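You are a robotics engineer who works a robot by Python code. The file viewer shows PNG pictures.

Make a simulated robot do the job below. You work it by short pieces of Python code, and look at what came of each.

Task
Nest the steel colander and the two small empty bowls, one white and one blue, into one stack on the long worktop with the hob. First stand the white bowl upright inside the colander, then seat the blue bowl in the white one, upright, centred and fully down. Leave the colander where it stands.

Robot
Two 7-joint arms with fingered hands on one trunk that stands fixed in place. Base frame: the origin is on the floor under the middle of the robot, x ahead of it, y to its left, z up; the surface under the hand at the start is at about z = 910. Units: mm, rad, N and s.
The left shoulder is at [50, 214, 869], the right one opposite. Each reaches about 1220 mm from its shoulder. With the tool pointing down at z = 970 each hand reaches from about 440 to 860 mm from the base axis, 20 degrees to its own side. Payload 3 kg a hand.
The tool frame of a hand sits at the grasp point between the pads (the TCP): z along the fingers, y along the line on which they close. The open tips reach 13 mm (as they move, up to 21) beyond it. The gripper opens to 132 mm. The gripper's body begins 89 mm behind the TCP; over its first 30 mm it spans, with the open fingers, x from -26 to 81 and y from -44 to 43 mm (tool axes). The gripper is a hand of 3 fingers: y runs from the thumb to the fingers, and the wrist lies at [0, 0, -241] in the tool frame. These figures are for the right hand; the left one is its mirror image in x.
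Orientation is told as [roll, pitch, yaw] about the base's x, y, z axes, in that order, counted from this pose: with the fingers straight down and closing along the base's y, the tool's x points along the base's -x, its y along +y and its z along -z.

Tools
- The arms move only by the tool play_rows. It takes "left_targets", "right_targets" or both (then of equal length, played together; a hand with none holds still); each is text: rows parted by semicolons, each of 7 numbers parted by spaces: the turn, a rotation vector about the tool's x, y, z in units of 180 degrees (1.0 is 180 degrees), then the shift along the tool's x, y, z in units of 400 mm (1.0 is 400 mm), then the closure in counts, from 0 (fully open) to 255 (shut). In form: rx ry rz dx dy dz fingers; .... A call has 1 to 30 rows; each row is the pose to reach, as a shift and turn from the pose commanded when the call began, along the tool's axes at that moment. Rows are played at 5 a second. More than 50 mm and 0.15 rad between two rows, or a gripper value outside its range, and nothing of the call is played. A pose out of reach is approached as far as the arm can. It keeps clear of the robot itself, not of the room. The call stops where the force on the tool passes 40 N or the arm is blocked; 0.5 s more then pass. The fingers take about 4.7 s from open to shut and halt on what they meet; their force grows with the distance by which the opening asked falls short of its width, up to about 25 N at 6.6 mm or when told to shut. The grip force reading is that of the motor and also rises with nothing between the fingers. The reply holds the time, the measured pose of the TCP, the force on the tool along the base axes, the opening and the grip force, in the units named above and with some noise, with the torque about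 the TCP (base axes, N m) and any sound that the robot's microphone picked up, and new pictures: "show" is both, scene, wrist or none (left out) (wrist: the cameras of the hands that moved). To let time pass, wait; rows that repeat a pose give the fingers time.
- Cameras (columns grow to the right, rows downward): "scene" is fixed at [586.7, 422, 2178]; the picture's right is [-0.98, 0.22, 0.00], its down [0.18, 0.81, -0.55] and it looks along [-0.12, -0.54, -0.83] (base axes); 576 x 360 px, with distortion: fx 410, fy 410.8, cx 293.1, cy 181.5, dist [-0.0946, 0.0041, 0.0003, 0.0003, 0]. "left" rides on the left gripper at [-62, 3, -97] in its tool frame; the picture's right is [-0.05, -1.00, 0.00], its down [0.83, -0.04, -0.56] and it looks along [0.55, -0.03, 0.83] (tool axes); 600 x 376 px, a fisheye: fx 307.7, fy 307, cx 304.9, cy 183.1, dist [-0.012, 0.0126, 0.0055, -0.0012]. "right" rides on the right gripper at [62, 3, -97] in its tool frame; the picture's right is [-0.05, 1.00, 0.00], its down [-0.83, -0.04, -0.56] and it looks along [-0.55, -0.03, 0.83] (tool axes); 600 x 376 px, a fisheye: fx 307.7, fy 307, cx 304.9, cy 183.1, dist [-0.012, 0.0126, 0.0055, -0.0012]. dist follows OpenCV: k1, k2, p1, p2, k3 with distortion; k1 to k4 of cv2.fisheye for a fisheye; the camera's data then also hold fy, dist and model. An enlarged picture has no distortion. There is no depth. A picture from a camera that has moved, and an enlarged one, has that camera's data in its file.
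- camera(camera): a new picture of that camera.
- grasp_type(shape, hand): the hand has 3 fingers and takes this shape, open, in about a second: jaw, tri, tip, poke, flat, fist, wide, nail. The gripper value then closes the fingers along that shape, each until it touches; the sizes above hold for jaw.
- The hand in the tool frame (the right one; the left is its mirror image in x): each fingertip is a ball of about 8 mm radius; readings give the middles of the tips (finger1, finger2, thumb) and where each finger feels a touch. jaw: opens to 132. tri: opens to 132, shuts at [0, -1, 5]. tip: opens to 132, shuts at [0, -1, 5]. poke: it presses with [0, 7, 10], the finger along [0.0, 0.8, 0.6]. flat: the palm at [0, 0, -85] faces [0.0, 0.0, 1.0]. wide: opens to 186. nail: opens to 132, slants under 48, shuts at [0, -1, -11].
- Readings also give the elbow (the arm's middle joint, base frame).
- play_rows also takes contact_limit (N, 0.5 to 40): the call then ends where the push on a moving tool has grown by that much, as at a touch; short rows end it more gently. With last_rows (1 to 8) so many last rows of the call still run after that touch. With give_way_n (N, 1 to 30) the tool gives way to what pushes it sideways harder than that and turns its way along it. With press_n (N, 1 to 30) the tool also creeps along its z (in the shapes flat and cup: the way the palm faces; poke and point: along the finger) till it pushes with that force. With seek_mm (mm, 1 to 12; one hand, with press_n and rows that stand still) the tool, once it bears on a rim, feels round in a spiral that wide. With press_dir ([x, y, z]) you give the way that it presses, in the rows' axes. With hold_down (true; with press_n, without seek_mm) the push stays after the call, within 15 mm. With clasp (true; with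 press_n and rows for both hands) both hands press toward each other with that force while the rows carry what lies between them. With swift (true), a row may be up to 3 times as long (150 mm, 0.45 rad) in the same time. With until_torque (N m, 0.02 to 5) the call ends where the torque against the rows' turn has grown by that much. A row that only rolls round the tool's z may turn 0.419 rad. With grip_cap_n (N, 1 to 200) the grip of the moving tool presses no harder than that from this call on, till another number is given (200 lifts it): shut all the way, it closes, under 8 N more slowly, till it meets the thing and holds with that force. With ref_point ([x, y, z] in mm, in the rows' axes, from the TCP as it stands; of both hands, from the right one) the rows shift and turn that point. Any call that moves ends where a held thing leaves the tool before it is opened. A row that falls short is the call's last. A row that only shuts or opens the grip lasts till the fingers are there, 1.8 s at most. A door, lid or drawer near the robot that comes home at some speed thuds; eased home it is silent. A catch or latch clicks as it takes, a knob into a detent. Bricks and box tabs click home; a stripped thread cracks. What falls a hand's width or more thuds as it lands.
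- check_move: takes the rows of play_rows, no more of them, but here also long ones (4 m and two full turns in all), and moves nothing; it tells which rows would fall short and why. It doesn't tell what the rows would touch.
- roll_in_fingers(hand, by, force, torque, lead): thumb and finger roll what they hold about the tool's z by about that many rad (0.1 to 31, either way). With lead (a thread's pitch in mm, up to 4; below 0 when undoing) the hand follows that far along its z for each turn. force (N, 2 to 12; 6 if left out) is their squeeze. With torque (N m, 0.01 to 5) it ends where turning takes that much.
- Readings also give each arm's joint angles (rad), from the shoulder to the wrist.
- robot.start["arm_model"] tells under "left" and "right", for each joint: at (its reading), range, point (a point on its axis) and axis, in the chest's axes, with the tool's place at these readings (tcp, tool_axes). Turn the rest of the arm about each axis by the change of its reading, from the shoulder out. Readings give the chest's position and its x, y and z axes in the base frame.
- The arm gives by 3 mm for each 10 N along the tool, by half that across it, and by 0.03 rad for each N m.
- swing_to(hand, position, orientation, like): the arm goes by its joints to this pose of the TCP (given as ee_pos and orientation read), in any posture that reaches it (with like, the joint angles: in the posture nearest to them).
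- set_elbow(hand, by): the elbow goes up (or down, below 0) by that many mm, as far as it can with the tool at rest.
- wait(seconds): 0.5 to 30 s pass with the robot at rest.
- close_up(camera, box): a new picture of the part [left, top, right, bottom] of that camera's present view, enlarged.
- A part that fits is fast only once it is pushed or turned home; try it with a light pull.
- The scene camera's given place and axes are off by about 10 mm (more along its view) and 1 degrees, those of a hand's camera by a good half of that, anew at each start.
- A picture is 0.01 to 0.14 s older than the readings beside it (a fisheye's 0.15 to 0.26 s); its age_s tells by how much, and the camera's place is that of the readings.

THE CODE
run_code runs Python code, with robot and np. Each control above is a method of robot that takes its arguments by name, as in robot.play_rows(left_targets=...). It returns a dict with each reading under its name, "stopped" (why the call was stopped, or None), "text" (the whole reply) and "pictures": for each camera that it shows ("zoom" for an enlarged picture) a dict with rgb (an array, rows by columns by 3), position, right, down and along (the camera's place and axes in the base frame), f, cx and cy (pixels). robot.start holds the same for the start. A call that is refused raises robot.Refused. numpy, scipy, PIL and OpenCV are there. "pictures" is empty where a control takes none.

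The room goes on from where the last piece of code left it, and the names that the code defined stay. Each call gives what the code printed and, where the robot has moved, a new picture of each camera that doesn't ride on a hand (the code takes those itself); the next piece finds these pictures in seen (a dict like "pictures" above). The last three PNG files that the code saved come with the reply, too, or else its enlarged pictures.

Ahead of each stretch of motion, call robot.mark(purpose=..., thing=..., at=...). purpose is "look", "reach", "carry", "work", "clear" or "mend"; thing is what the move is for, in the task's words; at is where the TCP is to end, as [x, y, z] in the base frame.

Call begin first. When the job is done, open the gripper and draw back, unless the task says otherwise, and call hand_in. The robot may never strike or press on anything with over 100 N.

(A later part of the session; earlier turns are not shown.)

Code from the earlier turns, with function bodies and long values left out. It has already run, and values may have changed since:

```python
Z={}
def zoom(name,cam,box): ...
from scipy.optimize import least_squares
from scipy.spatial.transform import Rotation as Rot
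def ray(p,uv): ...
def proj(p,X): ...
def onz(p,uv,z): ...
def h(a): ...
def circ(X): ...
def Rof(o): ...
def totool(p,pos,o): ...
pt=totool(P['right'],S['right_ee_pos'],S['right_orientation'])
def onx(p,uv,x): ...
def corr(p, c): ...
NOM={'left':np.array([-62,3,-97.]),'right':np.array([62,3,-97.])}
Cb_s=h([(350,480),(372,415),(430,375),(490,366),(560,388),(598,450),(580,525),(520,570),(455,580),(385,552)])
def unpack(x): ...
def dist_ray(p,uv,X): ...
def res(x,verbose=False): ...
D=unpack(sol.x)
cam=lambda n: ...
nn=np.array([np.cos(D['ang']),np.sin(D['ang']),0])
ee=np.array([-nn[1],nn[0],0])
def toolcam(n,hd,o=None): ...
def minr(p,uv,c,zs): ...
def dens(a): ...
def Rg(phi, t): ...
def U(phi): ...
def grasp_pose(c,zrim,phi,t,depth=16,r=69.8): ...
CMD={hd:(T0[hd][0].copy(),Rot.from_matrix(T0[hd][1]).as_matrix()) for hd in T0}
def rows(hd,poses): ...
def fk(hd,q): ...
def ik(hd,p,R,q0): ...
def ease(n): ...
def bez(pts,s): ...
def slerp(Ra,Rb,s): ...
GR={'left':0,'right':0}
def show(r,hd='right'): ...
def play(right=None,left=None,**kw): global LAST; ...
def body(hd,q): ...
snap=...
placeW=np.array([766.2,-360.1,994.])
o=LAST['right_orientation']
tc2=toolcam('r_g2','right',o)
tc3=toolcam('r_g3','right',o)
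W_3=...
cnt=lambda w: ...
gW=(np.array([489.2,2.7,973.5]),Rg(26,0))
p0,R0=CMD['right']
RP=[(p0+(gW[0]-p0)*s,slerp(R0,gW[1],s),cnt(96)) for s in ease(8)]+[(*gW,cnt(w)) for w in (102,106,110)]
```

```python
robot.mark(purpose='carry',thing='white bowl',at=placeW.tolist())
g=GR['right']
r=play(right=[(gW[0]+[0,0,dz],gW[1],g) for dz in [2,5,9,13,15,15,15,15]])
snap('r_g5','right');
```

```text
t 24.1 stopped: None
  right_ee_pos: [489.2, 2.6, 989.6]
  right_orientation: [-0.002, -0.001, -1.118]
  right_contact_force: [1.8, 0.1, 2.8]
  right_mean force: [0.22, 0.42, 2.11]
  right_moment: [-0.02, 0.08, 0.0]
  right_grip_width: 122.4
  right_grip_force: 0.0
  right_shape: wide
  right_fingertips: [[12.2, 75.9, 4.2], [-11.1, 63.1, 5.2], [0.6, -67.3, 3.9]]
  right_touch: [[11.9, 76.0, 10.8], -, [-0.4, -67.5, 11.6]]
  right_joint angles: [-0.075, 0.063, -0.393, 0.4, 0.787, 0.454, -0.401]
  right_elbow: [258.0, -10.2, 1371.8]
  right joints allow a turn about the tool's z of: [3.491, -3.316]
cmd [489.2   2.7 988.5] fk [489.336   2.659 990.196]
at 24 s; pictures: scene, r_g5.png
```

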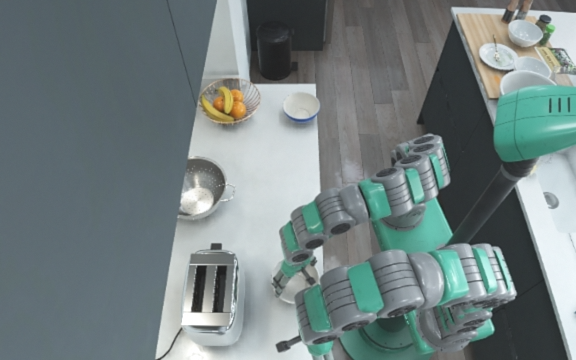

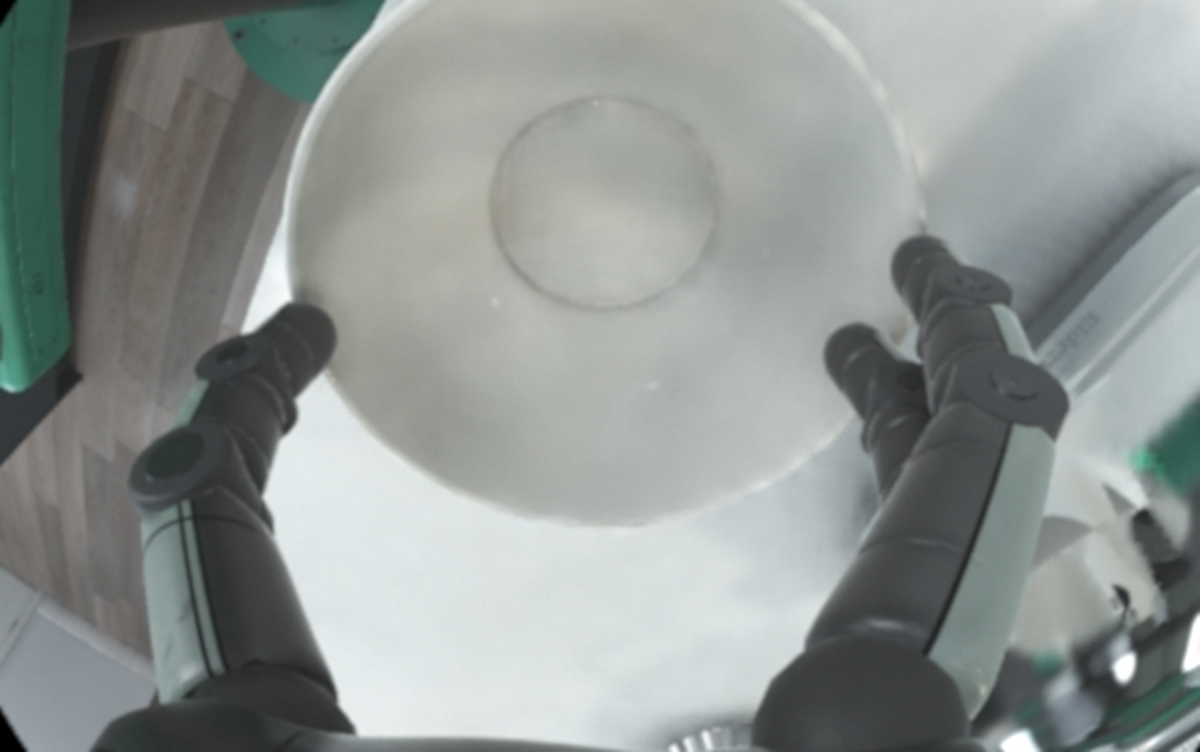

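```python
snap('r_g6','right')
W_5=h([(415,0),(345,62),(300,140),(285,225),(292,290),(333,378),(410,465),(510,512),(610,525),(720,505),(810,457),(922,210),(905,125),(860,50),(805,0)])
for z in [976,977.5,979]: print(z,circ(onz(cam('r_g5'),W_5,z)))
print(np.abs(Z['r_g6']['rgb'][:100].astype(float)-Z['r_g5']['rgb'][:100]).mean())
def pinch_pose(c,zrim,phi,t,depth=16,r=69.3):
    R=Rg(phi,-t);p=np.array([c[0],c[1],zrim-depth])+r*U(phi)
    return p-R@np.array([0,0,5.]),R
q0=np.array(LAST['right_joint angles'])
Wc=circ(onz(cam('r_g5'),W_5,977.5))[:2]
g=pinch_pose(Wc,978,-64,24);q,e=ik('right',*g,q0+[0,0,0,0,0,0,1.5]);print(g[0],q,e)
for phi in [-102,-124,-150]:
  for off,zr,t in [(-70,1122,24),(0,1060,24),(0,1020,10),(0,1001,-15),(8,1001,-8)]:
    g=pinch_pose(D['C'][:3]+off*(nn if off<0 else -U(phi)),zr,phi,t);q2,e=ik('right',*g,q);print(phi,off,zr,t,g[0].round(),q2,round(e,1),[(round(a@nn),round(a[2])) for a,_ in fk('right',q2)[2][-4:]])
```

```text
976 [493.2   7.6  75.9   0.6]
977.5 [493.    8.4  74.9   0.6]
979 [492.7   9.1  74.    0.6]
12.467727777777778
[524.271 -55.714 966.568] [ 0.261  0.115 -0.336  0.389  0.984  0.506  0.803] 0.01020519448145647
-102 -70 1122 24 [ 683. -415. 1111.] [ 0.628  0.295 -0.055  0.072  0.529  0.681  1.462] 3.0 [(572, 1378), (630, 1403), (704, 1386), (752, 1330)]
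-102 0 1060 24 [ 751. -430. 1049.] [ 0.539  0.375 -0.021  0.004  0.483  0.681  1.498] 13.2 [(629, 1306), (686, 1333), (760, 1319), (810, 1265)]
-102 0 1020 10 [ 752. -429. 1009.] [ 0.564  0.379 -0.109  0.001  0.29   0.667  1.533] 0.3 [(644, 1297), (704, 1324), (777, 1306), (824, 1247)]
-102 0 1001 -15 [ 752. -427.  990.] [ 0.472  0.353 -0.189  0.054 -0.083  0.618  1.618] 0.2 [(646, 1291), (709, 1308), (780, 1283), (824, 1223)]
-102 8 1001 -8 [ 754. -419.  990.] [ 0.5    0.355 -0.175  0.047  0.029  0.622  1.597] 0.2 [(646, 1296), (708, 1315), (780, 1290), (824, 1229)]
-124 -70 1122 24 [ 658. -405. 1111.] [ 0.907  0.192 -0.231  0.192  0.812  0.571  1.653] 0.1 [(512, 1404), (572, 1414), (642, 1388), (691, 1331)]
-124 0 1060 24 [ 726. -419. 1049.] [ 0.815  0.278 -0.2    0.134  0.686  0.554  1.745] 0.1 [(579, 1341), (641, 1351), (713, 1325), (761, 1269)]
-124 0 1020 10 [ 727. -418. 1009.] [ 0.71   0.295 -0.209  0.12   0.433  0.561  1.85 ] 0.1 [(604, 1327), (668, 1337), (738, 1308), (783, 1247)]
-124 0 1001 -15 [ 728. -416.  990.] [ 0.45   0.359 -0.174  0.043 -0.081  0.66   1.986] 0.2 [(648, 1293), (711, 1311), (782, 1286), (822, 1223)]
-124 8 1001 -8 [ 732. -410.  990.] [ 0.514  0.341 -0.185  0.064  0.063  0.628  1.982] 0.2 [(639, 1303), (702, 1319), (773, 1292), (814, 1229)]
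-150 -70 1122 24 [ 636. -381. 1111.] [ 0.883  0.095 -0.293  0.303  0.953  0.481  1.908] 0.0 [(454, 1418), (512, 1419), (578, 1388), (629, 1331)]
-150 0 1060 24 [ 704. -396. 1049.] [ 0.835  0.172 -0.287  0.263  0.874  0.439  1.994] 0.1 [(521, 1365), (583, 1361), (649, 1326), (699, 1269)]
-150 0 1020 10 [ 705. -395. 1009.] [ 0.744  0.226 -0.275  0.203  0.556  0.488  2.234] 0.1 [(566, 1344), (631, 1344), (698, 1309), (741, 1247)]
-150 0 1001 -15 [ 707. -394.  990.] [ 0.245  0.355 -0.043  0.057 -0.141  0.681  2.392] 1.2 [(651, 1300), (714, 1318), (783, 1289), (819, 1223)]
-150 8 1001 -8 [ 714. -390.  990.] [ 0.519  0.329 -0.19   0.079  0.12   0.636  2.444] 0.1 [(633, 1309), (696, 1324), (766, 1294), (804, 1229)]
at 24 s; pictures: r_g6.png
```

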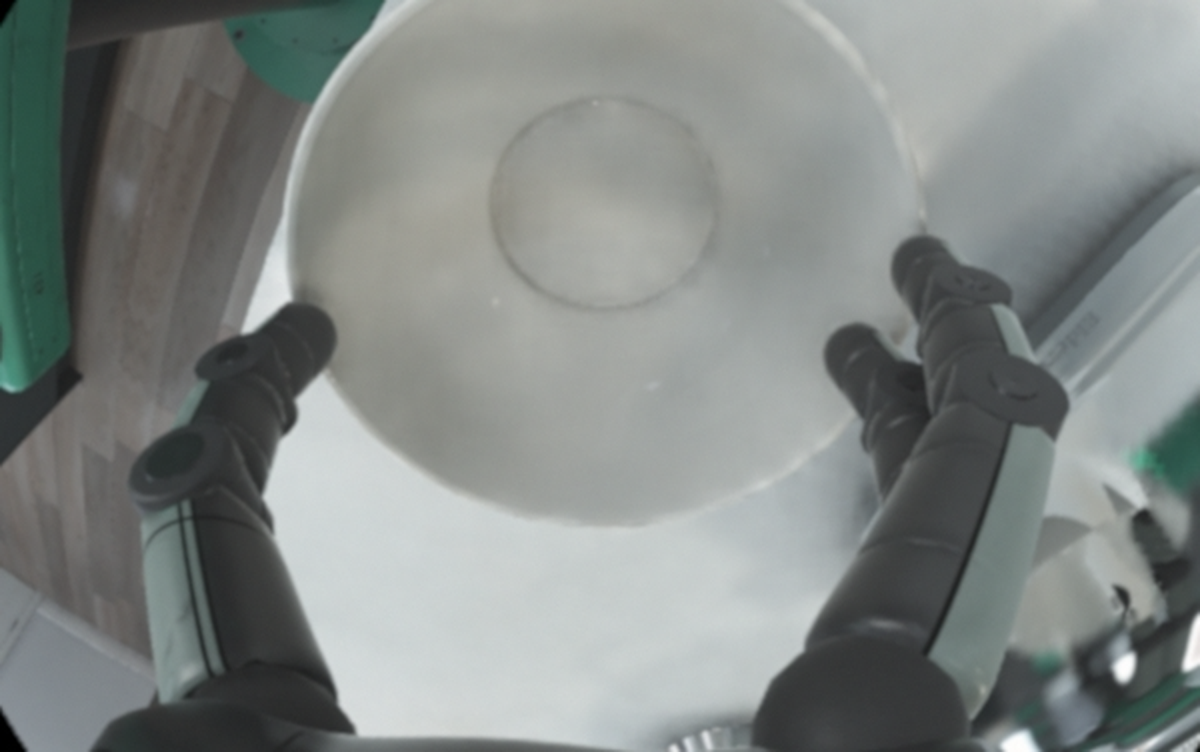

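```python
PHI_W=-70
gW=pinch_pose(Wc,978,PHI_W,24)
pre=gW[0]-42*gW[1][:,2]
p0,R0=CMD['right'];N=19;RP=[]
for i,s in enumerate(ease(N)):
    u=np.clip((i+1-2)/(N-2),0,1);u=0.5*u+0.5*u*u*(3-2*u)
    RP.append((bez([p0,p0+[0,0,70],pre-45*gW[1][:,2],pre],s),slerp(R0,gW[1],u),cnt(np.interp(i,[2,16],[110,32]))))
ck=robot.check_move(right_targets=rows('right',RP));print(ck['text'])
if 'fall short' not in ck['text']:
    robot.mark(purpose='mend',thing='white bowl',at=gW[0].round(1).tolist())
    r=play(right=RP)
    snap('r_p1','right')
    zoom('s_p1','scene',[230,205,370,310])
```

```text
every row is in reach
right fingertips at the last pose, as now bent (base frame): [[558.0, -134.0, 971.0], [532.0, -131.0, 975.0], [503.0, -16.0, 1029.0]]
t 28.4 stopped: None
  right_ee_pos: [526.2, -75.9, 1005.0]
  right_orientation: [-0.415, 0.001, -2.794]
  right_contact_force: [0.7, 0.6, 0.4]
  right_moment: [-0.01, 0.01, -0.01]
  right_grip_width: 32.2
  right_grip_force: 0.0
  right_shape: wide
  right_fingertips: [[12.0, 24.0, 4.7], [-11.8, 22.9, 4.8], [0.6, -24.2, 3.6]]
  right_joint angles: [0.304, 0.094, -0.314, 0.384, 0.955, 0.524, 0.894]
  right_elbow: [343.4, -136.9, 1385.7]
  right joints allow a turn about the tool's z of: [2.094, -4.538]
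cmd [ 523.24   -74.684 1004.937] fk [ 524.827  -74.271 1006.998]
s_p1 (358, 576, 3) {'position': array([ 586.7,  422. , 2178. ]), 'right': array([-0.975,  0.221,  0.   ]), 'down': array([ 0.184,  0.813, -0.552]), 'along': array([-0.122, -0.538, -0.834]), 'f': 1381.4, 'cx': 264.4, 'cy': -79.1, 'age_s': 0.045}
at 28 s; pictures: scene, r_p1.png, s_p1.png
```

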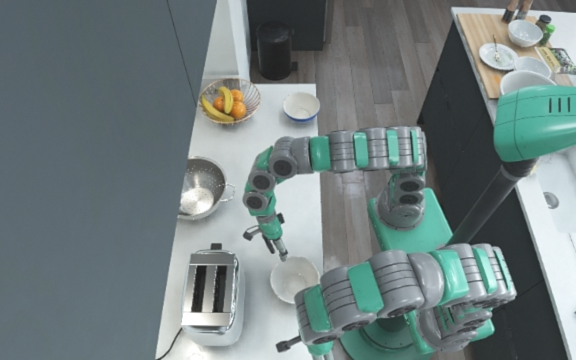

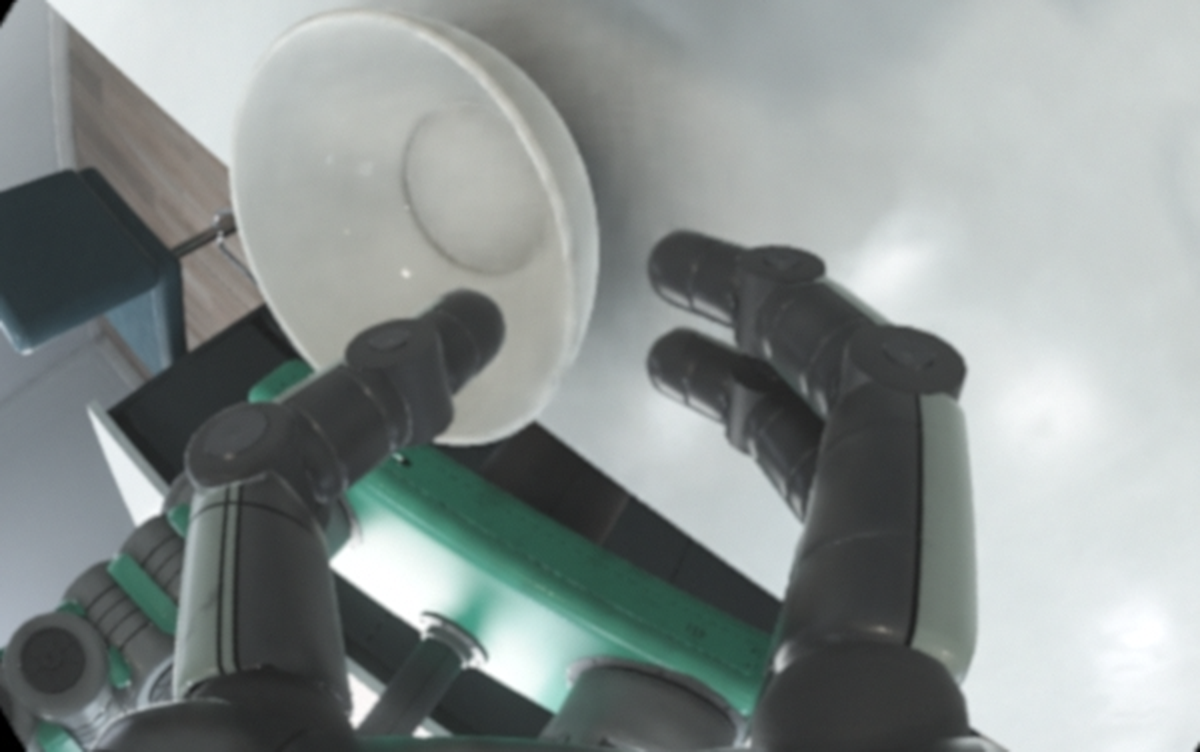

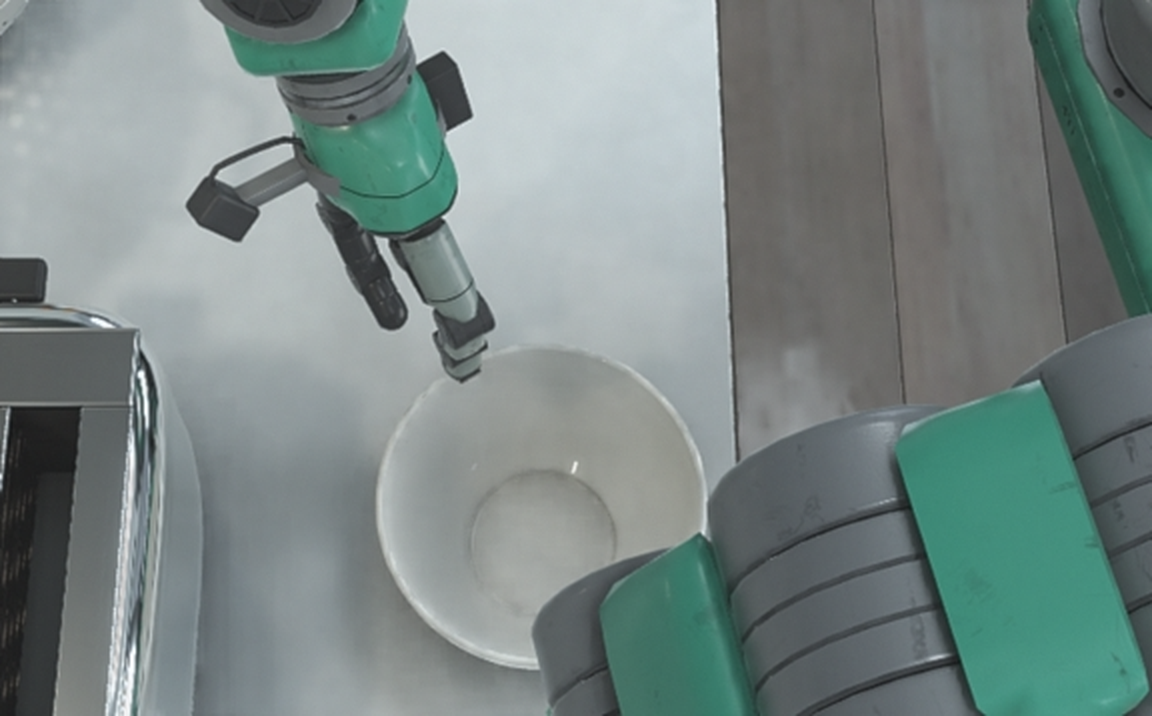

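```python
A0=np.stack([pt['right'],pt['down'],pt['along']],1)
A0=Rot.from_matrix(np.stack([totool(Z[n],[0,0,0],o_)[k] for n,o_ in [('r_g1',[0.0005,0.0005,-1.117])] for k in ['right','down','along']],1)).as_matrix()
def campose(p):
    R=Rot.from_matrix(np.stack([p['right'],p['down'],p['along']],1)@A0.T).as_matrix()
    return p['position']-R@NOM['right'],R
for n in ['r_pre','r_g1','r_g2','r_g3','r_g4','r_g5','r_g6','r_p1']: print(n,campose(Z[n])[0])
for i in range(3):
    p=robot.camera(camera='right')['pictures']['right'];a,b=campose(p);print(a,Rot.from_matrix(CMD['right'][1].T@b).as_rotvec())
print(robot.check_move(right_targets=f"0 0 0 0 0 0 {int(round(GR['right']))}")['text'])
print(CMD['right'][0]+np.array(LAST['right_fingertips'])@CMD['right'][1].T)
W_p=h([(229,180),(243,90),(290,28),(365,9),(440,33),(500,88),(550,170),(573,270),(568,350),(535,420),(470,445),(312,368),(262,295),(238,235)])
for z in [976,977.5,979]: print(z,circ(onz(cam('r_p1'),W_p,z)))
print(circ(onz(cam('s_p1'),h([(376,505),(400,425),(440,377),(535,344),(620,362),(685,430),(706,500),(525,669),(450,640),(395,580)]),977.5)))
zs=np.arange(915,980,5);print(zs)
print(minr(cam('r_p1'),h(dens([(440,22),(490,45),(540,92),(580,155),(599,235),(592,310),(572,365)])),circ(onz(cam('r_p1'),W_p,977.5)),zs).round(1))
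```

```text
r_pre [ 416.067  -33.043 1018.437]
r_g1 [489.106   3.725 972.868]
r_g2 [489.846   3.366 970.104]
r_g3 [489.456   3.085 994.094]
r_g4 [488.729   2.585 974.705]
r_g5 [488.439   3.281 989.66 ]
r_g6 [488.439   3.281 989.66 ]
r_p1 [ 524.617  -74.602 1005.599]
[ 524.617  -74.602 1005.599] [-0.004  0.002 -0.   ]
[ 524.617  -74.602 1005.599] [-0.004  0.002 -0.   ]
[ 524.617  -74.602 1005.599] [-0.004  0.002 -0.   ]
every row is in reach
right fingertips at the last pose, as now bent (base frame): [[542.0, -89.0, 991.0], [519.0, -97.0, 991.0], [516.0, -52.0, 1012.0]]
[[ 541.362  -89.387  990.881]
 [ 518.639  -96.544  991.237]
 [ 515.742  -52.329 1011.491]]
976 [490.6   9.4  76.5   0.6]
977.5 [492.    8.   75.6   0.6]
979 [493.3   6.7  74.6   0.6]
[492.3   6.3  74.7   0.8]
[915 920 925 930 935 940 945 950 955 960 965 970 975]
[48.2 51.2 54.1 57.  59.9 62.8 65.6 68.4 70.8 72.4 73.8 74.8 75.9]
at 28 s; pictures: scene
```

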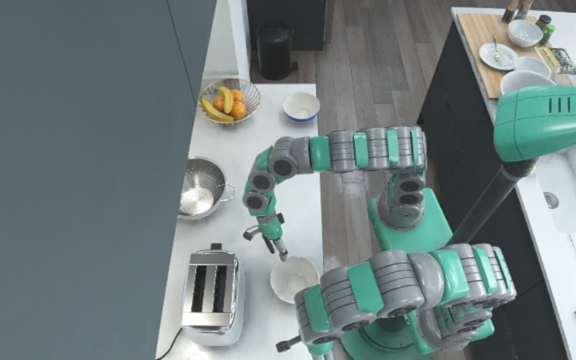

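```python
gW=pinch_pose([492.3,7.3],978,PHI_W,24)
p0,R0=CMD['right']
robot.mark(purpose='reach',thing='white bowl',at=gW[0].round(1).tolist())
RP=[(p0+(gW[0]-p0)*s,gW[1],cnt(32-10*s*s)) for s in ease(6)]+[(*gW,255)]*4
r=play(right=RP)
snap('r_p2','right')
zoom('r_p2z','right',[200,90,420,260]);
```

```text
t 31.7 stopped: None
  right_ee_pos: [517.9, -60.5, 966.2]
  right_orientation: [-0.408, -0.001, -2.793]
  right_contact_force: [-0.2, -1.2, -0.9]
  right_mean force: [0.96, -1.03, 0.23]
  right_moment: [-0.21, -0.05, -0.03]
  right_grip_width: 4.6
  right_grip_force: 25.0
  right_shape: wide
  right_fingertips: [[12.0, 6.9, 4.3], [-11.6, 6.8, 4.9], [-0.3, -8.5, 3.2]]
  right_touch: [[10.9, 4.8, 10.3], [-11.2, 5.1, 10.1], [-1.1, -3.0, 2.9]]
  right_joint angles: [0.229, 0.101, -0.318, 0.415, 0.983, 0.485, 0.853]
  right_elbow: [351.3, -126.4, 1364.1]
  right joints allow a turn about the tool's z of: [2.094, -4.538]
cmd [516.698 -59.732 966.568] fk [516.846 -60.553 967.323]
r_p2z (600, 600, 3) {'position': array([ 589.1,  -77.2, 1054.1]), 'right': array([ 0.266, -0.879, -0.397]), 'down': array([-0.718, -0.455,  0.527]), 'along': array([-0.643,  0.145, -0.752]), 'f': 774.5, 'cx': 284.6, 'cy': 323.2, 'age_s': 0.206}
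at 32 s; pictures: scene, r_p2.png, r_p2z.png
```

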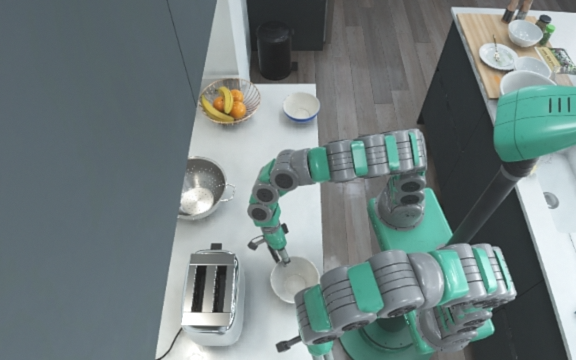

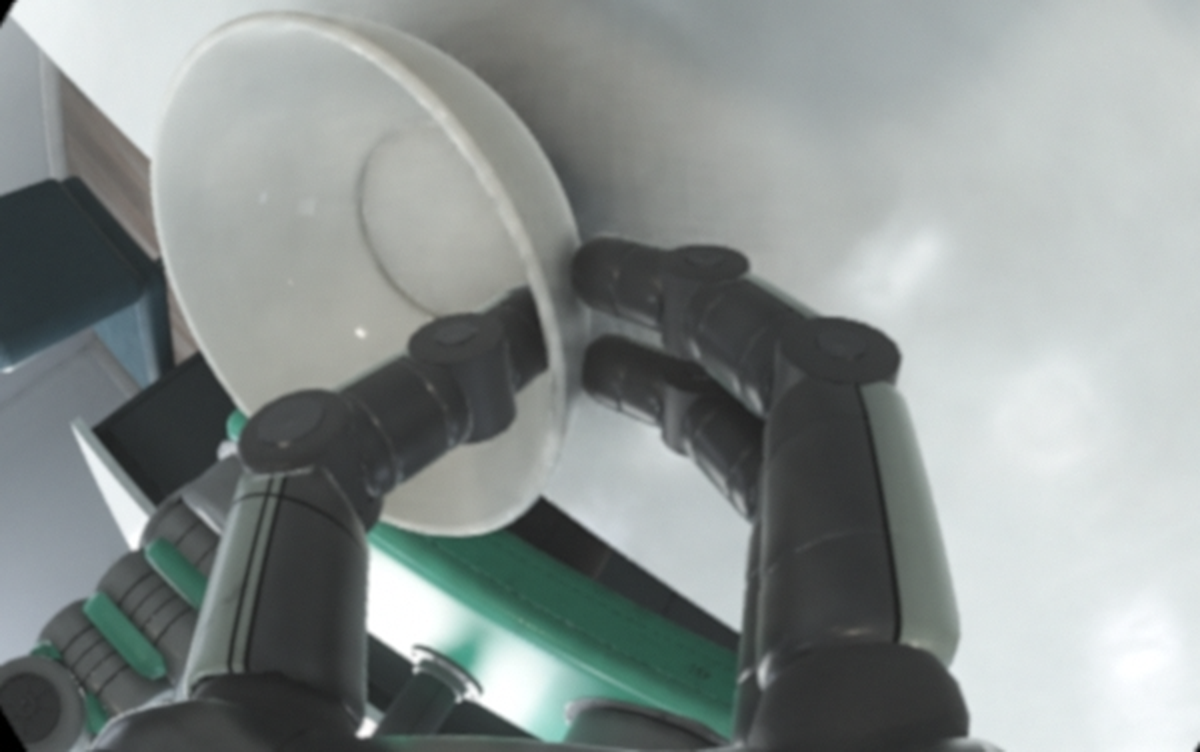

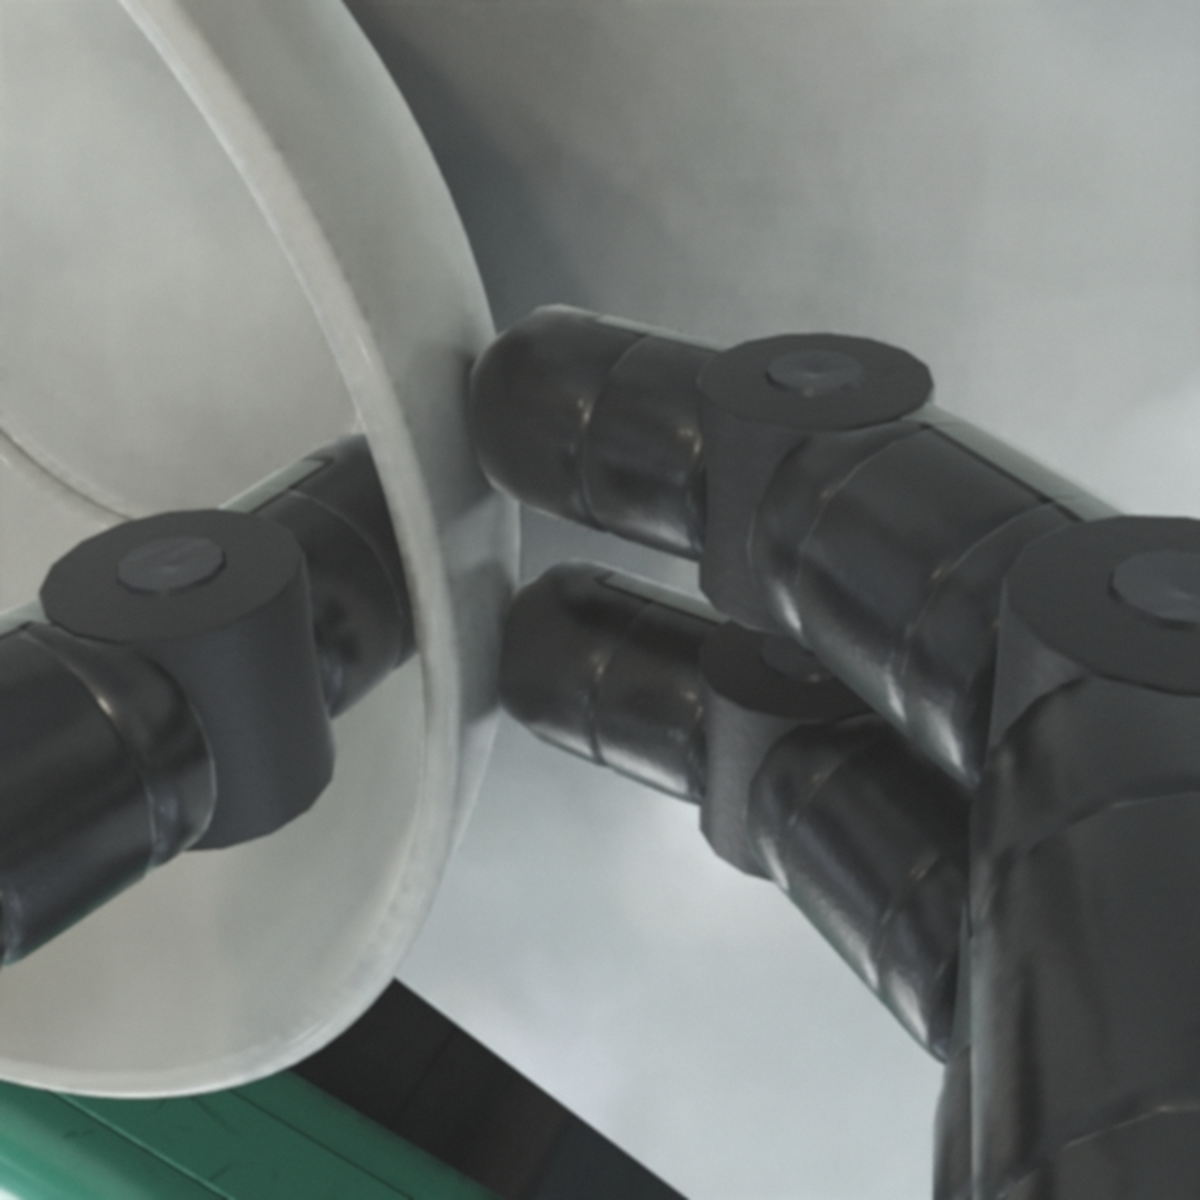

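```python
placeW=pinch_pose(D['C'][:3]-6*U(-135),1001,-135,-10)[0]
robot.mark(purpose='carry',thing='white bowl',at=placeW.round(1).tolist())
r=play(right=[(gW[0]+[0,0,30*s],gW[1],255) for s in ease(6)])
snap('r_p3','right');
zoom('s_p3','scene',[230,205,370,310]);
```

```text
t 33.2 stopped: None
  right_ee_pos: [518.1, -59.0, 996.4]
  right_orientation: [-0.412, -0.002, -2.791]
  right_contact_force: [-0.4, 1.3, -3.0]
  right_moment: [-0.24, -0.09, -0.01]
  right_grip_width: 4.4
  right_grip_force: 25.0
  right_shape: wide
  right_fingertips: [[11.6, 7.8, 4.4], [-11.6, 6.8, 4.9], [0.4, -9.3, 3.4]]
  right_touch: [[11.5, 5.1, 10.3], [-10.8, 4.7, 11.3], [-0.2, -3.8, 3.2]]
  right_joint angles: [0.258, 0.093, -0.316, 0.394, 0.963, 0.511, 0.902]
  right_elbow: [339.4, -128.4, 1381.9]
  right joints allow a turn about the tool's z of: [2.094, -4.538]
cmd [516.698 -59.732 996.568] fk [519.946 -59.689 997.721]
s_p3 (358, 576, 3) {'position': array([ 586.7,  422. , 2178. ]), 'right': array([-0.975,  0.221,  0.   ]), 'down': array([ 0.184,  0.813, -0.552]), 'along': array([-0.122, -0.538, -0.834]), 'f': 1381.4, 'cx': 264.4, 'cy': -79.1, 'age_s': 0.027}
at 33 s; pictures: scene, r_p3.png, s_p3.png
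```

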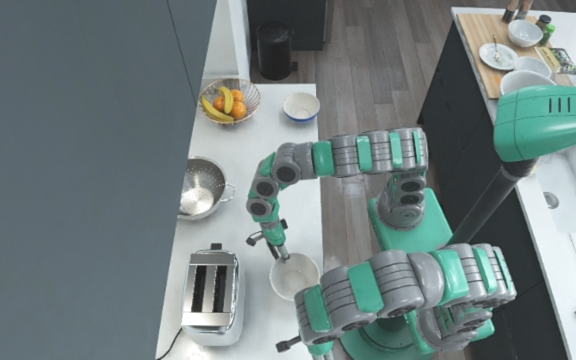

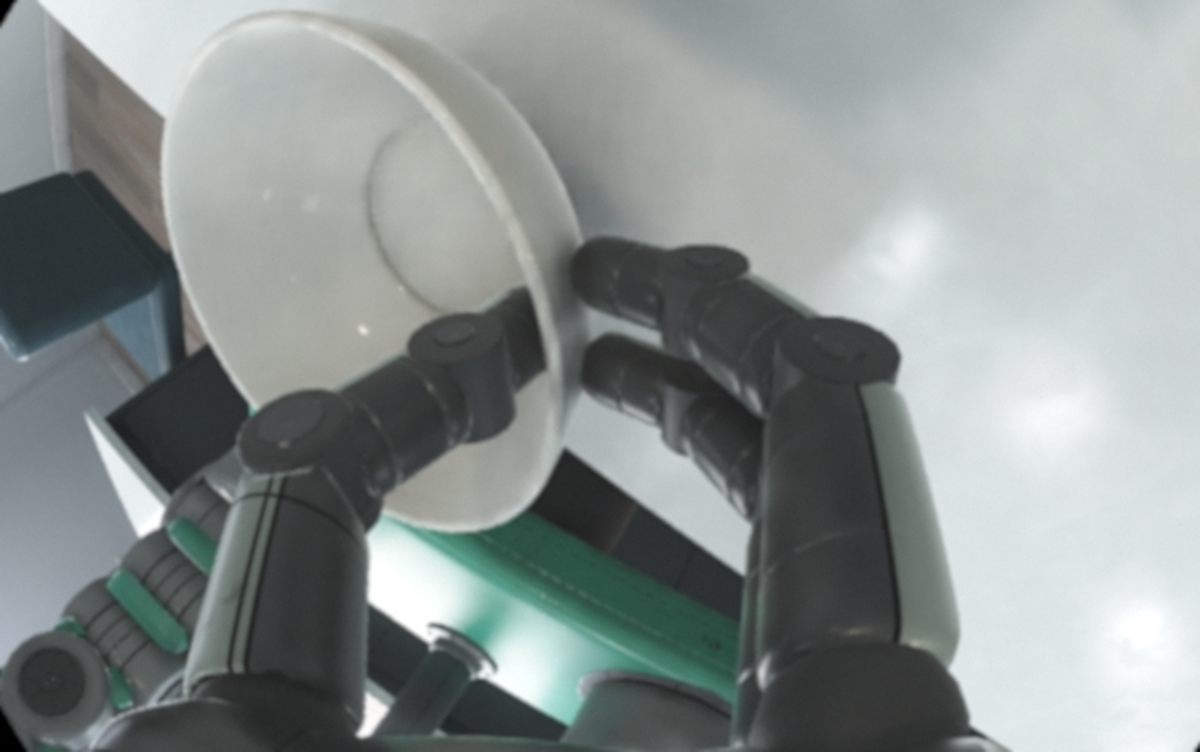

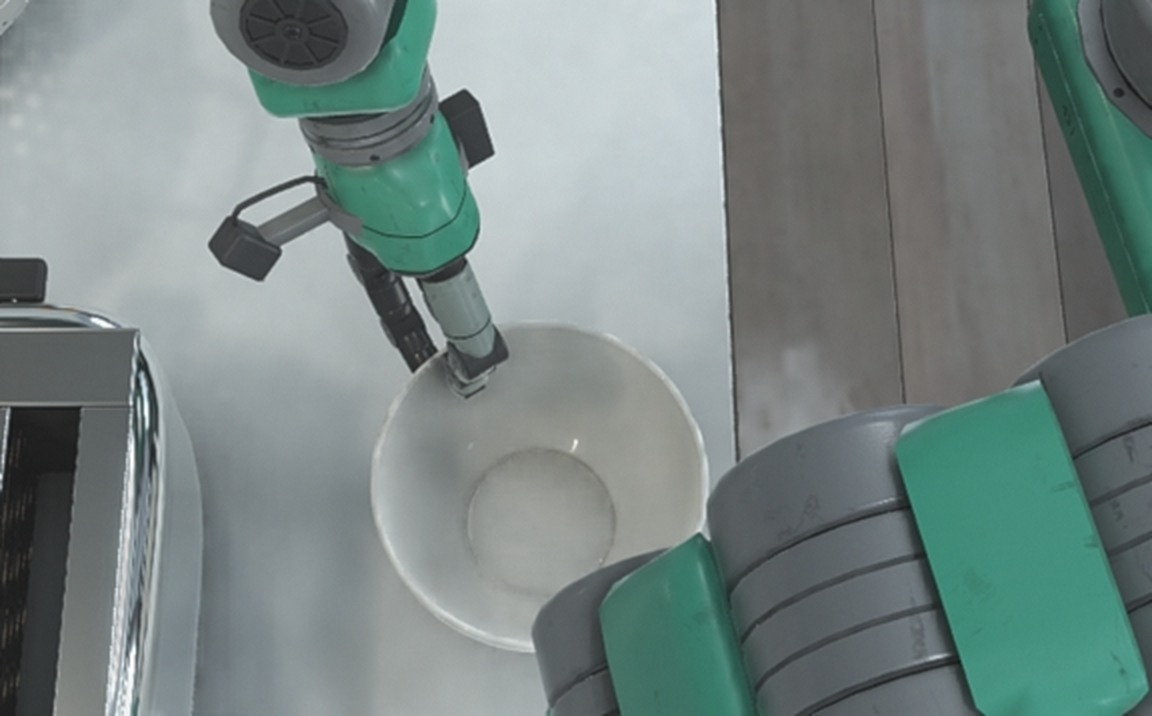

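```python
def fit_rim(obs,c0,n0,r=75.,extra=()):
    n0=np.array(n0,float);n0/=np.linalg.norm(n0);a=np.cross(n0,[1,0,0]);a/=np.linalg.norm(a);b=np.cross(n0,a)
    def N(x):
        n=n0+a*x[3]+b*x[4];return n/np.linalg.norm(n)
    def one(p,uv,c,n,r):
        u=np.cross(n,[1,0,0]);u/=np.linalg.norm(u);v=np.cross(n,u);th=np.linspace(0,2*np.pi,1440,endpoint=False)
        X=c+r*(np.cos(th)[:,None]*u+np.sin(th)[:,None]*v);T=-np.sin(th)[:,None]*u+np.cos(th)[:,None]*v
        out=[]
        for d in ray(p,uv):
            V=X-p['position'];i=np.argmin(np.linalg.norm(np.cross(V,d),axis=1));m=np.cross(T[i],d);out.append(V[i]@m/np.linalg.norm(m))
        return out
    def f(x):
        n=N(x);o=[]
        for p,uv in obs: o+=one(p,uv,x[:3],n,r)
        for p,uv,dz,rr in extra: o+=one(p,uv,x[:3]+dz*n,n,rr)
        return np.array(o)
    s=least_squares(f,np.r_[c0,0,0],x_scale=[1,1,1,.01,.01],diff_step=None)
    return s.x[:3],N(s.x),np.sqrt(np.mean(s.fun**2))
def tcam(n):
    pos,R=campose(Z[n]);p=cam(n);q=dict(p);q['position']=R.T@(p['position']-pos)
    for k in ['right','down','along']: q[k]=R.T@p[k]
    return q
# middle of the rim band
W_h=h([(163,165),(180,85),(225,30),(285,13),(350,35),(420,92),(485,178),(530,270),(553,370),(551,460),(515,513),(460,529),(390,513),(252,400),(205,320),(175,240)])
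W_h2=h([(154,170),(172,88),(220,32),(280,15),(350,38),(420,94),(485,178),(530,270),(554,370),(553,460),(517,517),(460,533),(385,520),(240,405),(195,325),(165,245)])
for n,uv in [('r_p2',W_h2),('r_p3',W_h)]:
    c,nv,e=fit_rim([(tcam(n),uv)],[0,-70,18],[0,-.4,-.9],r=73.6);print(c,nv,e,np.degrees(np.arctan2(-nv[1],-nv[2])), 'world',campose(Z[n])[0]+campose(Z[n])[1]@c)
cH,nH=c,nv
tc=tcam('r_p3')
print('finger',onx(tc,h([(838,342),(704,259)]),22),'thumb',onx(tc,h([(295,420),(455,334)]),10.5))
```

```text
[ -0.345 -69.595  16.077] [ 0.001 -0.401 -0.916] 0.3888256007118086 23.652528782138575 world [492.413   6.311 979.128]
[  0.034 -68.954  18.38 ] [-0.008 -0.428 -0.904] 0.2934228763542579 25.35819988351898 world [ 494.211    6.419 1007.746]
finger [[ 22.     39.185 -42.37 ]
 [ 22.     24.619 -14.873]] thumb [[ 10.5   -40.905 -40.715]
 [ 10.5   -19.165 -16.572]]
at 33 s; pictures: none, as the robot has not moved
```

```python
def ne(n,e,z): return n*nn+e*ee+np.array([0,0,z])
def hold_pose(c,phi,t):
    R=Rg(phi,-t);return np.array(c,float)-R@cH,R
PHI=-135
Cc=D['C'][:3].copy()
c0=CMD['right'][0]+CMD['right'][1]@cH
c1=np.array([Cc[0],Cc[1],1078.])
ctrl=[c0,ne(470,20,1130),ne(520,-200,1150),ne(800,-192,1175),c1]
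def arc(ctrl,ss):
    u=np.linspace(0,1,400);X=np.array([bez(ctrl,a) for a in u]);L=np.r_[0,np.cumsum(np.linalg.norm(np.diff(X,axis=0),axis=1))]
    return [bez(ctrl,np.interp(s*L[-1],L,u)) for s in ss]
prof=np.array([(74.7,0),(73.8,-9),(71,-19),(66.5,-29),(60,-39),(52,-49),(44,-59),(38,-68),(20,-68)])
th=np.linspace(0,2*np.pi,48,endpoint=False)
def bowl_pts(c,nv):
    u=np.cross(nv,[1,0,0]);u/=np.linalg.norm(u);v=np.cross(nv,u)
    return np.concatenate([c+dz*nv+r*(np.cos(th)[:,None]*u+np.sin(th)[:,None]*v) for r,dz in prof])
def hand_pts(p,R,op=0):
    J=np.array([(7,4.7),(24.6,-14.9),(39.2,-42.4),(33,-90),(34,-130)])*(1-op)+op*np.array([(25.7,5),(39.2,-16.5),(49.5,-46),(33,-90),(34,-130)])
    Q=np.concatenate([np.linspace(a,b,8) for a,b in zip(J,J[1:])])
    X=np.concatenate([np.c_[np.full(len(Q),x),Q] for x in (-13,13)]+[np.array([(x,y,z) for x in (55,75) for y in(-6,12) for z in(-95,-110)])])
    return p+X@R.T
th2=np.linspace(0,2*np.pi,240,endpoint=False)
cprof=[(119.5,1037),(111.5,1037),(110,1025),(108.5,1015),(107,1005),(104.5,995),(101,985),(95,975),(87,965),(78,955),(68,945)]
from scipy.spatial import cKDTree
def coltree():
    X=[np.c_[Cc[0]+r*np.cos(th2),Cc[1]+r*np.sin(th2),z+0*th2] for r,z in cprof]
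    X.append(np.array([ne(n,e,1040) for n in range(670,710,5) for e in range(-215,-120,5)]))
    return cKDTree(np.concatenate(X))
CT=coltree()
def dbox(X,lo,hi):
    Y=np.c_[X@nn,X@ee,X[:,2]];return np.linalg.norm(np.maximum(0,np.maximum(lo-Y,Y-hi)),axis=1).min()
def audit(RP):
    q=np.array(LAST['right_joint angles'])
    for p,R,g in RP:
        B=bowl_pts(p+R@cH,R@nH);Hh=hand_pts(p,R);q,e=ik('right',p,R,q);H=np.array([a for a,_ in fk('right',q)[2]])
        cab=min(dbox(H,np.array([n_,-900,z_]),np.array([1100,900,2200])) for n_,z_ in [(736,1400),(720,1450),(703,1500),(640,1560)])-45
        print(p.round(),'bowl-col %.0f hand-col %.0f toaster %.0f cab %.0f ik %.1f q6 %.2f'%(CT.query(B)[0].min(),CT.query(Hh)[0].min()-9,dbox(np.r_[B,Hh],np.array([610,25,900]),np.array([800,330,1120])),cab,e,q[5]))
ss=ease(22)
RP=[(*hold_pose(c,PHI_W+(PHI-PHI_W)*min(1,s*1.15),24+1.4*s),255) for c,s in zip(arc(ctrl,ss),ss)]
audit(RP)
print(robot.check_move(right_targets=rows('right',RP))['text'])
```

```text
[516. -62. 999.] bowl-col 227 hand-col 150 toaster 0 cab 174 ik 0.0 q6 0.51
[ 512.  -68. 1007.] bowl-col 222 hand-col 150 toaster 2 cab 174 ik 0.0 q6 0.52
[ 507.  -79. 1019.] bowl-col 213 hand-col 149 toaster 9 cab 175 ik 0.0 q6 0.52
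[ 501.  -95. 1033.] bowl-col 202 hand-col 147 toaster 21 cab 178 ik 0.0 q6 0.53
[ 495. -116. 1049.] bowl-col 187 hand-col 142 toaster 46 cab 181 ik 0.0 q6 0.54
[ 490. -141. 1064.] bowl-col 169 hand-col 136 toaster 48 cab 182 ik 0.0 q6 0.55
[ 488. -170. 1080.] bowl-col 149 hand-col 135 toaster 42 cab 178 ik 0.0 q6 0.56
[ 489. -202. 1093.] bowl-col 127 hand-col 135 toaster 39 cab 172 ik 0.0 q6 0.57
[ 495. -235. 1106.] bowl-col 104 hand-col 128 toaster 41 cab 164 ik 0.0 q6 0.58
[ 506. -267. 1115.] bowl-col 82 hand-col 118 toaster 51 cab 152 ik 0.0 q6 0.59
[ 521. -297. 1123.] bowl-col 60 hand-col 105 toaster 66 cab 138 ik 0.0 q6 0.59
[ 541. -323. 1128.] bowl-col 39 hand-col 92 toaster 86 cab 121 ik 0.0 q6 0.59
[ 565. -346. 1130.] bowl-col 34 hand-col 82 toaster 105 cab 102 ik 0.0 q6 0.58
[ 590. -364. 1130.] bowl-col 34 hand-col 78 toaster 119 cab 84 ik 0.0 q6 0.57
[ 616. -378. 1127.] bowl-col 31 hand-col 75 toaster 129 cab 67 ik 0.0 q6 0.56
[ 641. -389. 1121.] bowl-col 26 hand-col 68 toaster 136 cab 53 ik 0.0 q6 0.55
[ 664. -395. 1113.] bowl-col 28 hand-col 60 toaster 139 cab 46 ik 0.0 q6 0.53
[ 686. -402. 1102.] bowl-col 41 hand-col 51 toaster 141 cab 42 ik 0.0 q6 0.53
[ 702. -407. 1090.] bowl-col 45 hand-col 43 toaster 142 cab 36 ik 0.0 q6 0.53
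[ 712. -409. 1077.] bowl-col 47 hand-col 34 toaster 143 cab 34 ik 0.0 q6 0.52
[ 716. -410. 1068.] bowl-col 47 hand-col 27 toaster 144 cab 37 ik 0.0 q6 0.51
[ 717. -410. 1065.] bowl-col 46 hand-col 24 toaster 144 cab 38 ik 0.0 q6 0.51
every row is in reach
right fingertips at the last pose, as now bent (base frame): [[723.0, -421.0, 1059.0], [706.0, -404.0, 1059.0], [725.0, -403.0, 1066.0]]
at 33 s; pictures: scene
```

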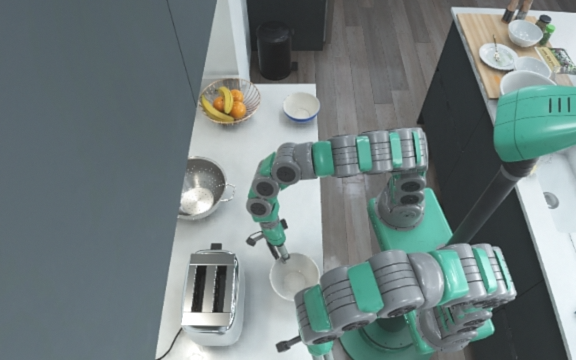

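```python
robot.mark(purpose='carry',thing='white bowl',at=placeW.round(1).tolist())
r=play(right=RP)
snap('r_c1','right');
zoom('s_c1','scene',[150,135,280,230]);
```

```text
t 38.1 stopped: None
  right_ee_pos: [717.8, -408.1, 1066.2]
  right_orientation: [-0.441, -0.004, 2.354]
  right_contact_force: [-0.6, -0.3, -3.0]
  right_moment: [-0.17, 0.14, 0.01]
  right_grip_width: 4.6
  right_grip_force: 25.1
  right_shape: wide
  right_fingertips: [[12.2, 7.4, 4.6], [-11.6, 6.8, 4.9], [0.4, -9.3, 3.4]]
  right_touch: [[10.5, 5.3, 10.8], [-10.9, 5.6, 11.6], [0.3, -4.6, 3.5]]
  right_joint angles: [0.831, 0.23, -0.222, 0.187, 0.763, 0.51, 1.857]
  right_elbow: [404.7, -395.8, 1357.7]
  right joints allow a turn about the tool's z of: [1.047, -5.411]
cmd [ 716.556 -409.71  1065.027] fk [ 718.127 -409.458 1065.929]
s_c1 (358, 576, 3) {'position': array([ 586.7,  422. , 2178. ]), 'right': array([-0.975,  0.221,  0.   ]), 'down': array([ 0.184,  0.813, -0.552]), 'along': array([-0.122, -0.538, -0.834]), 'f': 1529.0, 'cx': 582.8, 'cy': 175.5, 'age_s': 0.052}
at 38 s; pictures: scene, r_c1.png, s_c1.png
```

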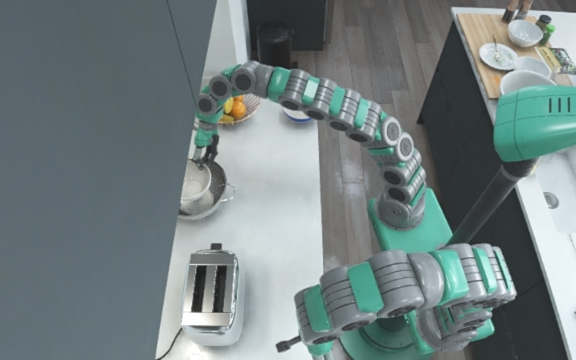

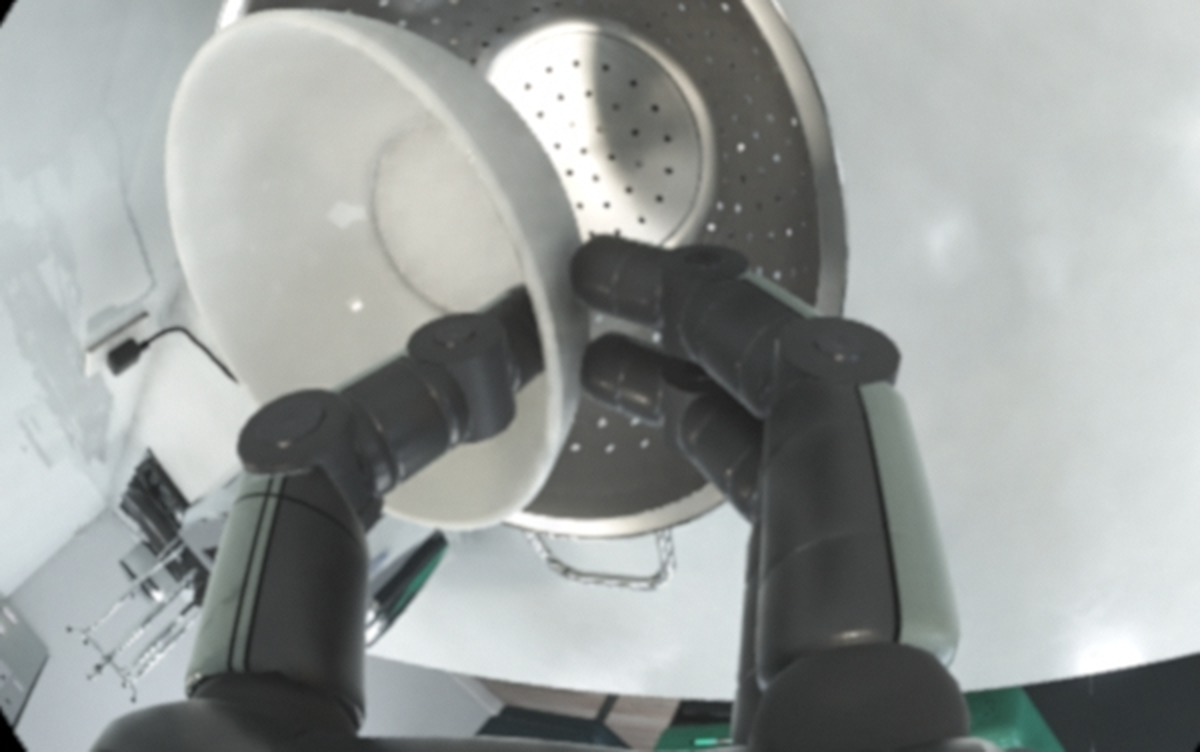

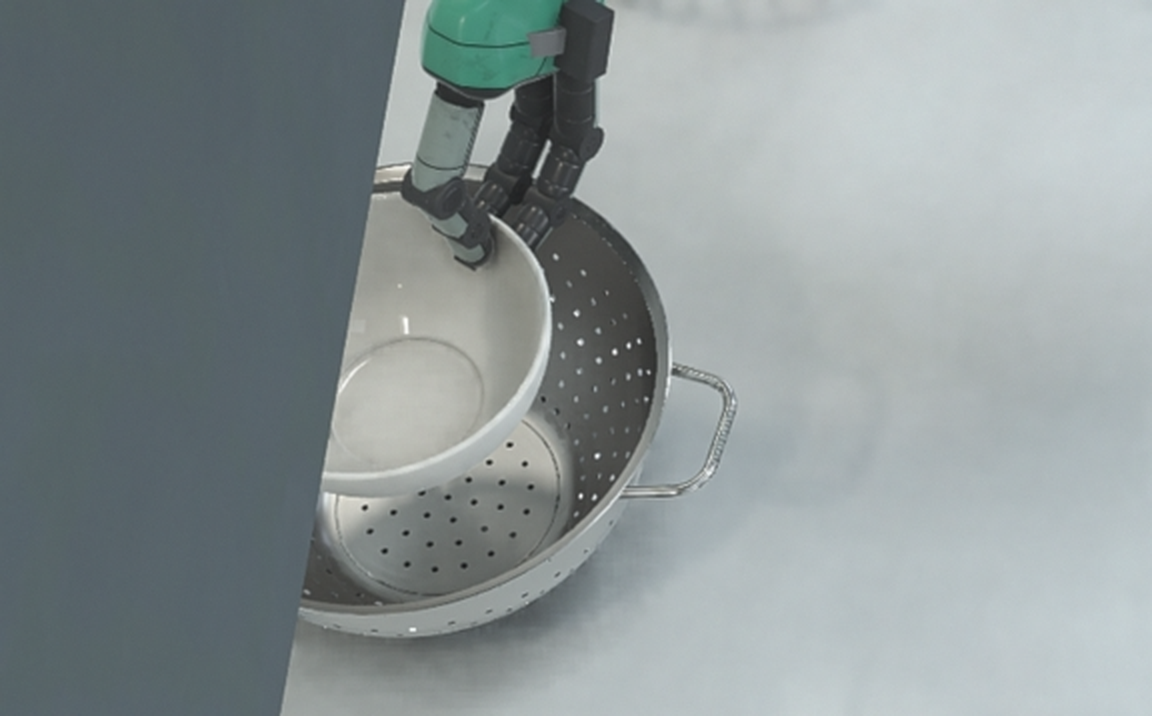

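```python
Co=h([(777,0),(812,70),(835,150),(847,240),(842,315),(725,503),(660,531),(590,538),(510,524),(222,5),(215,30)])
Ci=h([(742,0),(785,80),(808,150),(819,240),(815,305),(708,485),(650,510),(590,519),(525,511),(248,0),(240,17)])
Cf=h([(498,82),(530,45),(580,29),(635,47),(680,95),(702,160),(690,215),(662,245)])
for z in [1033,1035,1037,1039]: print(z,circ(onz(cam('r_c1'),Co,z)),circ(onz(cam('r_c1'),Ci,z)))
for z in [925,929,933,937]: print(z,circ(onz(cam('r_c1'),Cf,z)),onz(cam('r_c1'),h([(586,151)]),z),onz(cam('s_col'),h([(474,471)]),z),circ(onz(cam('s_col'),Cb_s,z)))
W_h=h([(167,165),(183,85),(228,28),(287,12),(350,35),(420,92),(485,180),(529,270),(551,370),(549,460),(515,511),(460,527),(390,511),(255,400),(208,320),(179,240)])
c,nv,e=fit_rim([(tcam('r_c1'),W_h)],[0,-70,18],[0,-.4,-.9],r=73.6);print(c,nv,e,np.degrees(np.arctan2(-nv[1],-nv[2])),campose(Z['r_c1'])[0],campose(Z['r_c1'])[0]+campose(Z['r_c1'])[1]@c)
```

```text
1033 [ 767.8 -360.8  120.9    0.3] [ 765.3 -364.8  110.1    0.3]
1035 [ 767.1 -362.9  118.9    0.3] [ 764.7 -366.9  108.4    0.3]
1037 [ 766.4 -365.1  117.     0.3] [ 764.  -368.9  106.6    0.3]
1039 [ 765.7 -367.2  115.1    0.3] [ 763.3 -371.   104.9    0.3]
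925 [ 767.8 -358.5   53.8    0.7] [[ 767.351 -359.78   925.   ]] [[ 767.737 -365.134  925.   ]] [ 767.4 -365.4   53.2    1.3]
929 [ 767.  -360.8   52.9    0.7] [[ 766.581 -362.097  929.   ]] [[ 767.159 -362.607  929.   ]] [ 766.9 -362.8   53.     1.2]
933 [ 766.2 -363.2   52.     0.7] [[ 765.81  -364.415  933.   ]] [[ 766.582 -360.079  933.   ]] [ 766.3 -360.3   52.8    1.2]
937 [ 765.4 -365.5   51.     0.7] [[ 765.039 -366.732  937.   ]] [[ 766.004 -357.551  937.   ]] [ 765.7 -357.8   52.7    1.2]
[  0.132 -69.073  19.348] [-0.005 -0.437 -0.9  ] 0.28800641367341046 25.900394375981914 [ 717.623 -409.662 1065.428] [ 767.816 -359.859 1077.497]
at 38 s; pictures: none, as the robot has not moved
```

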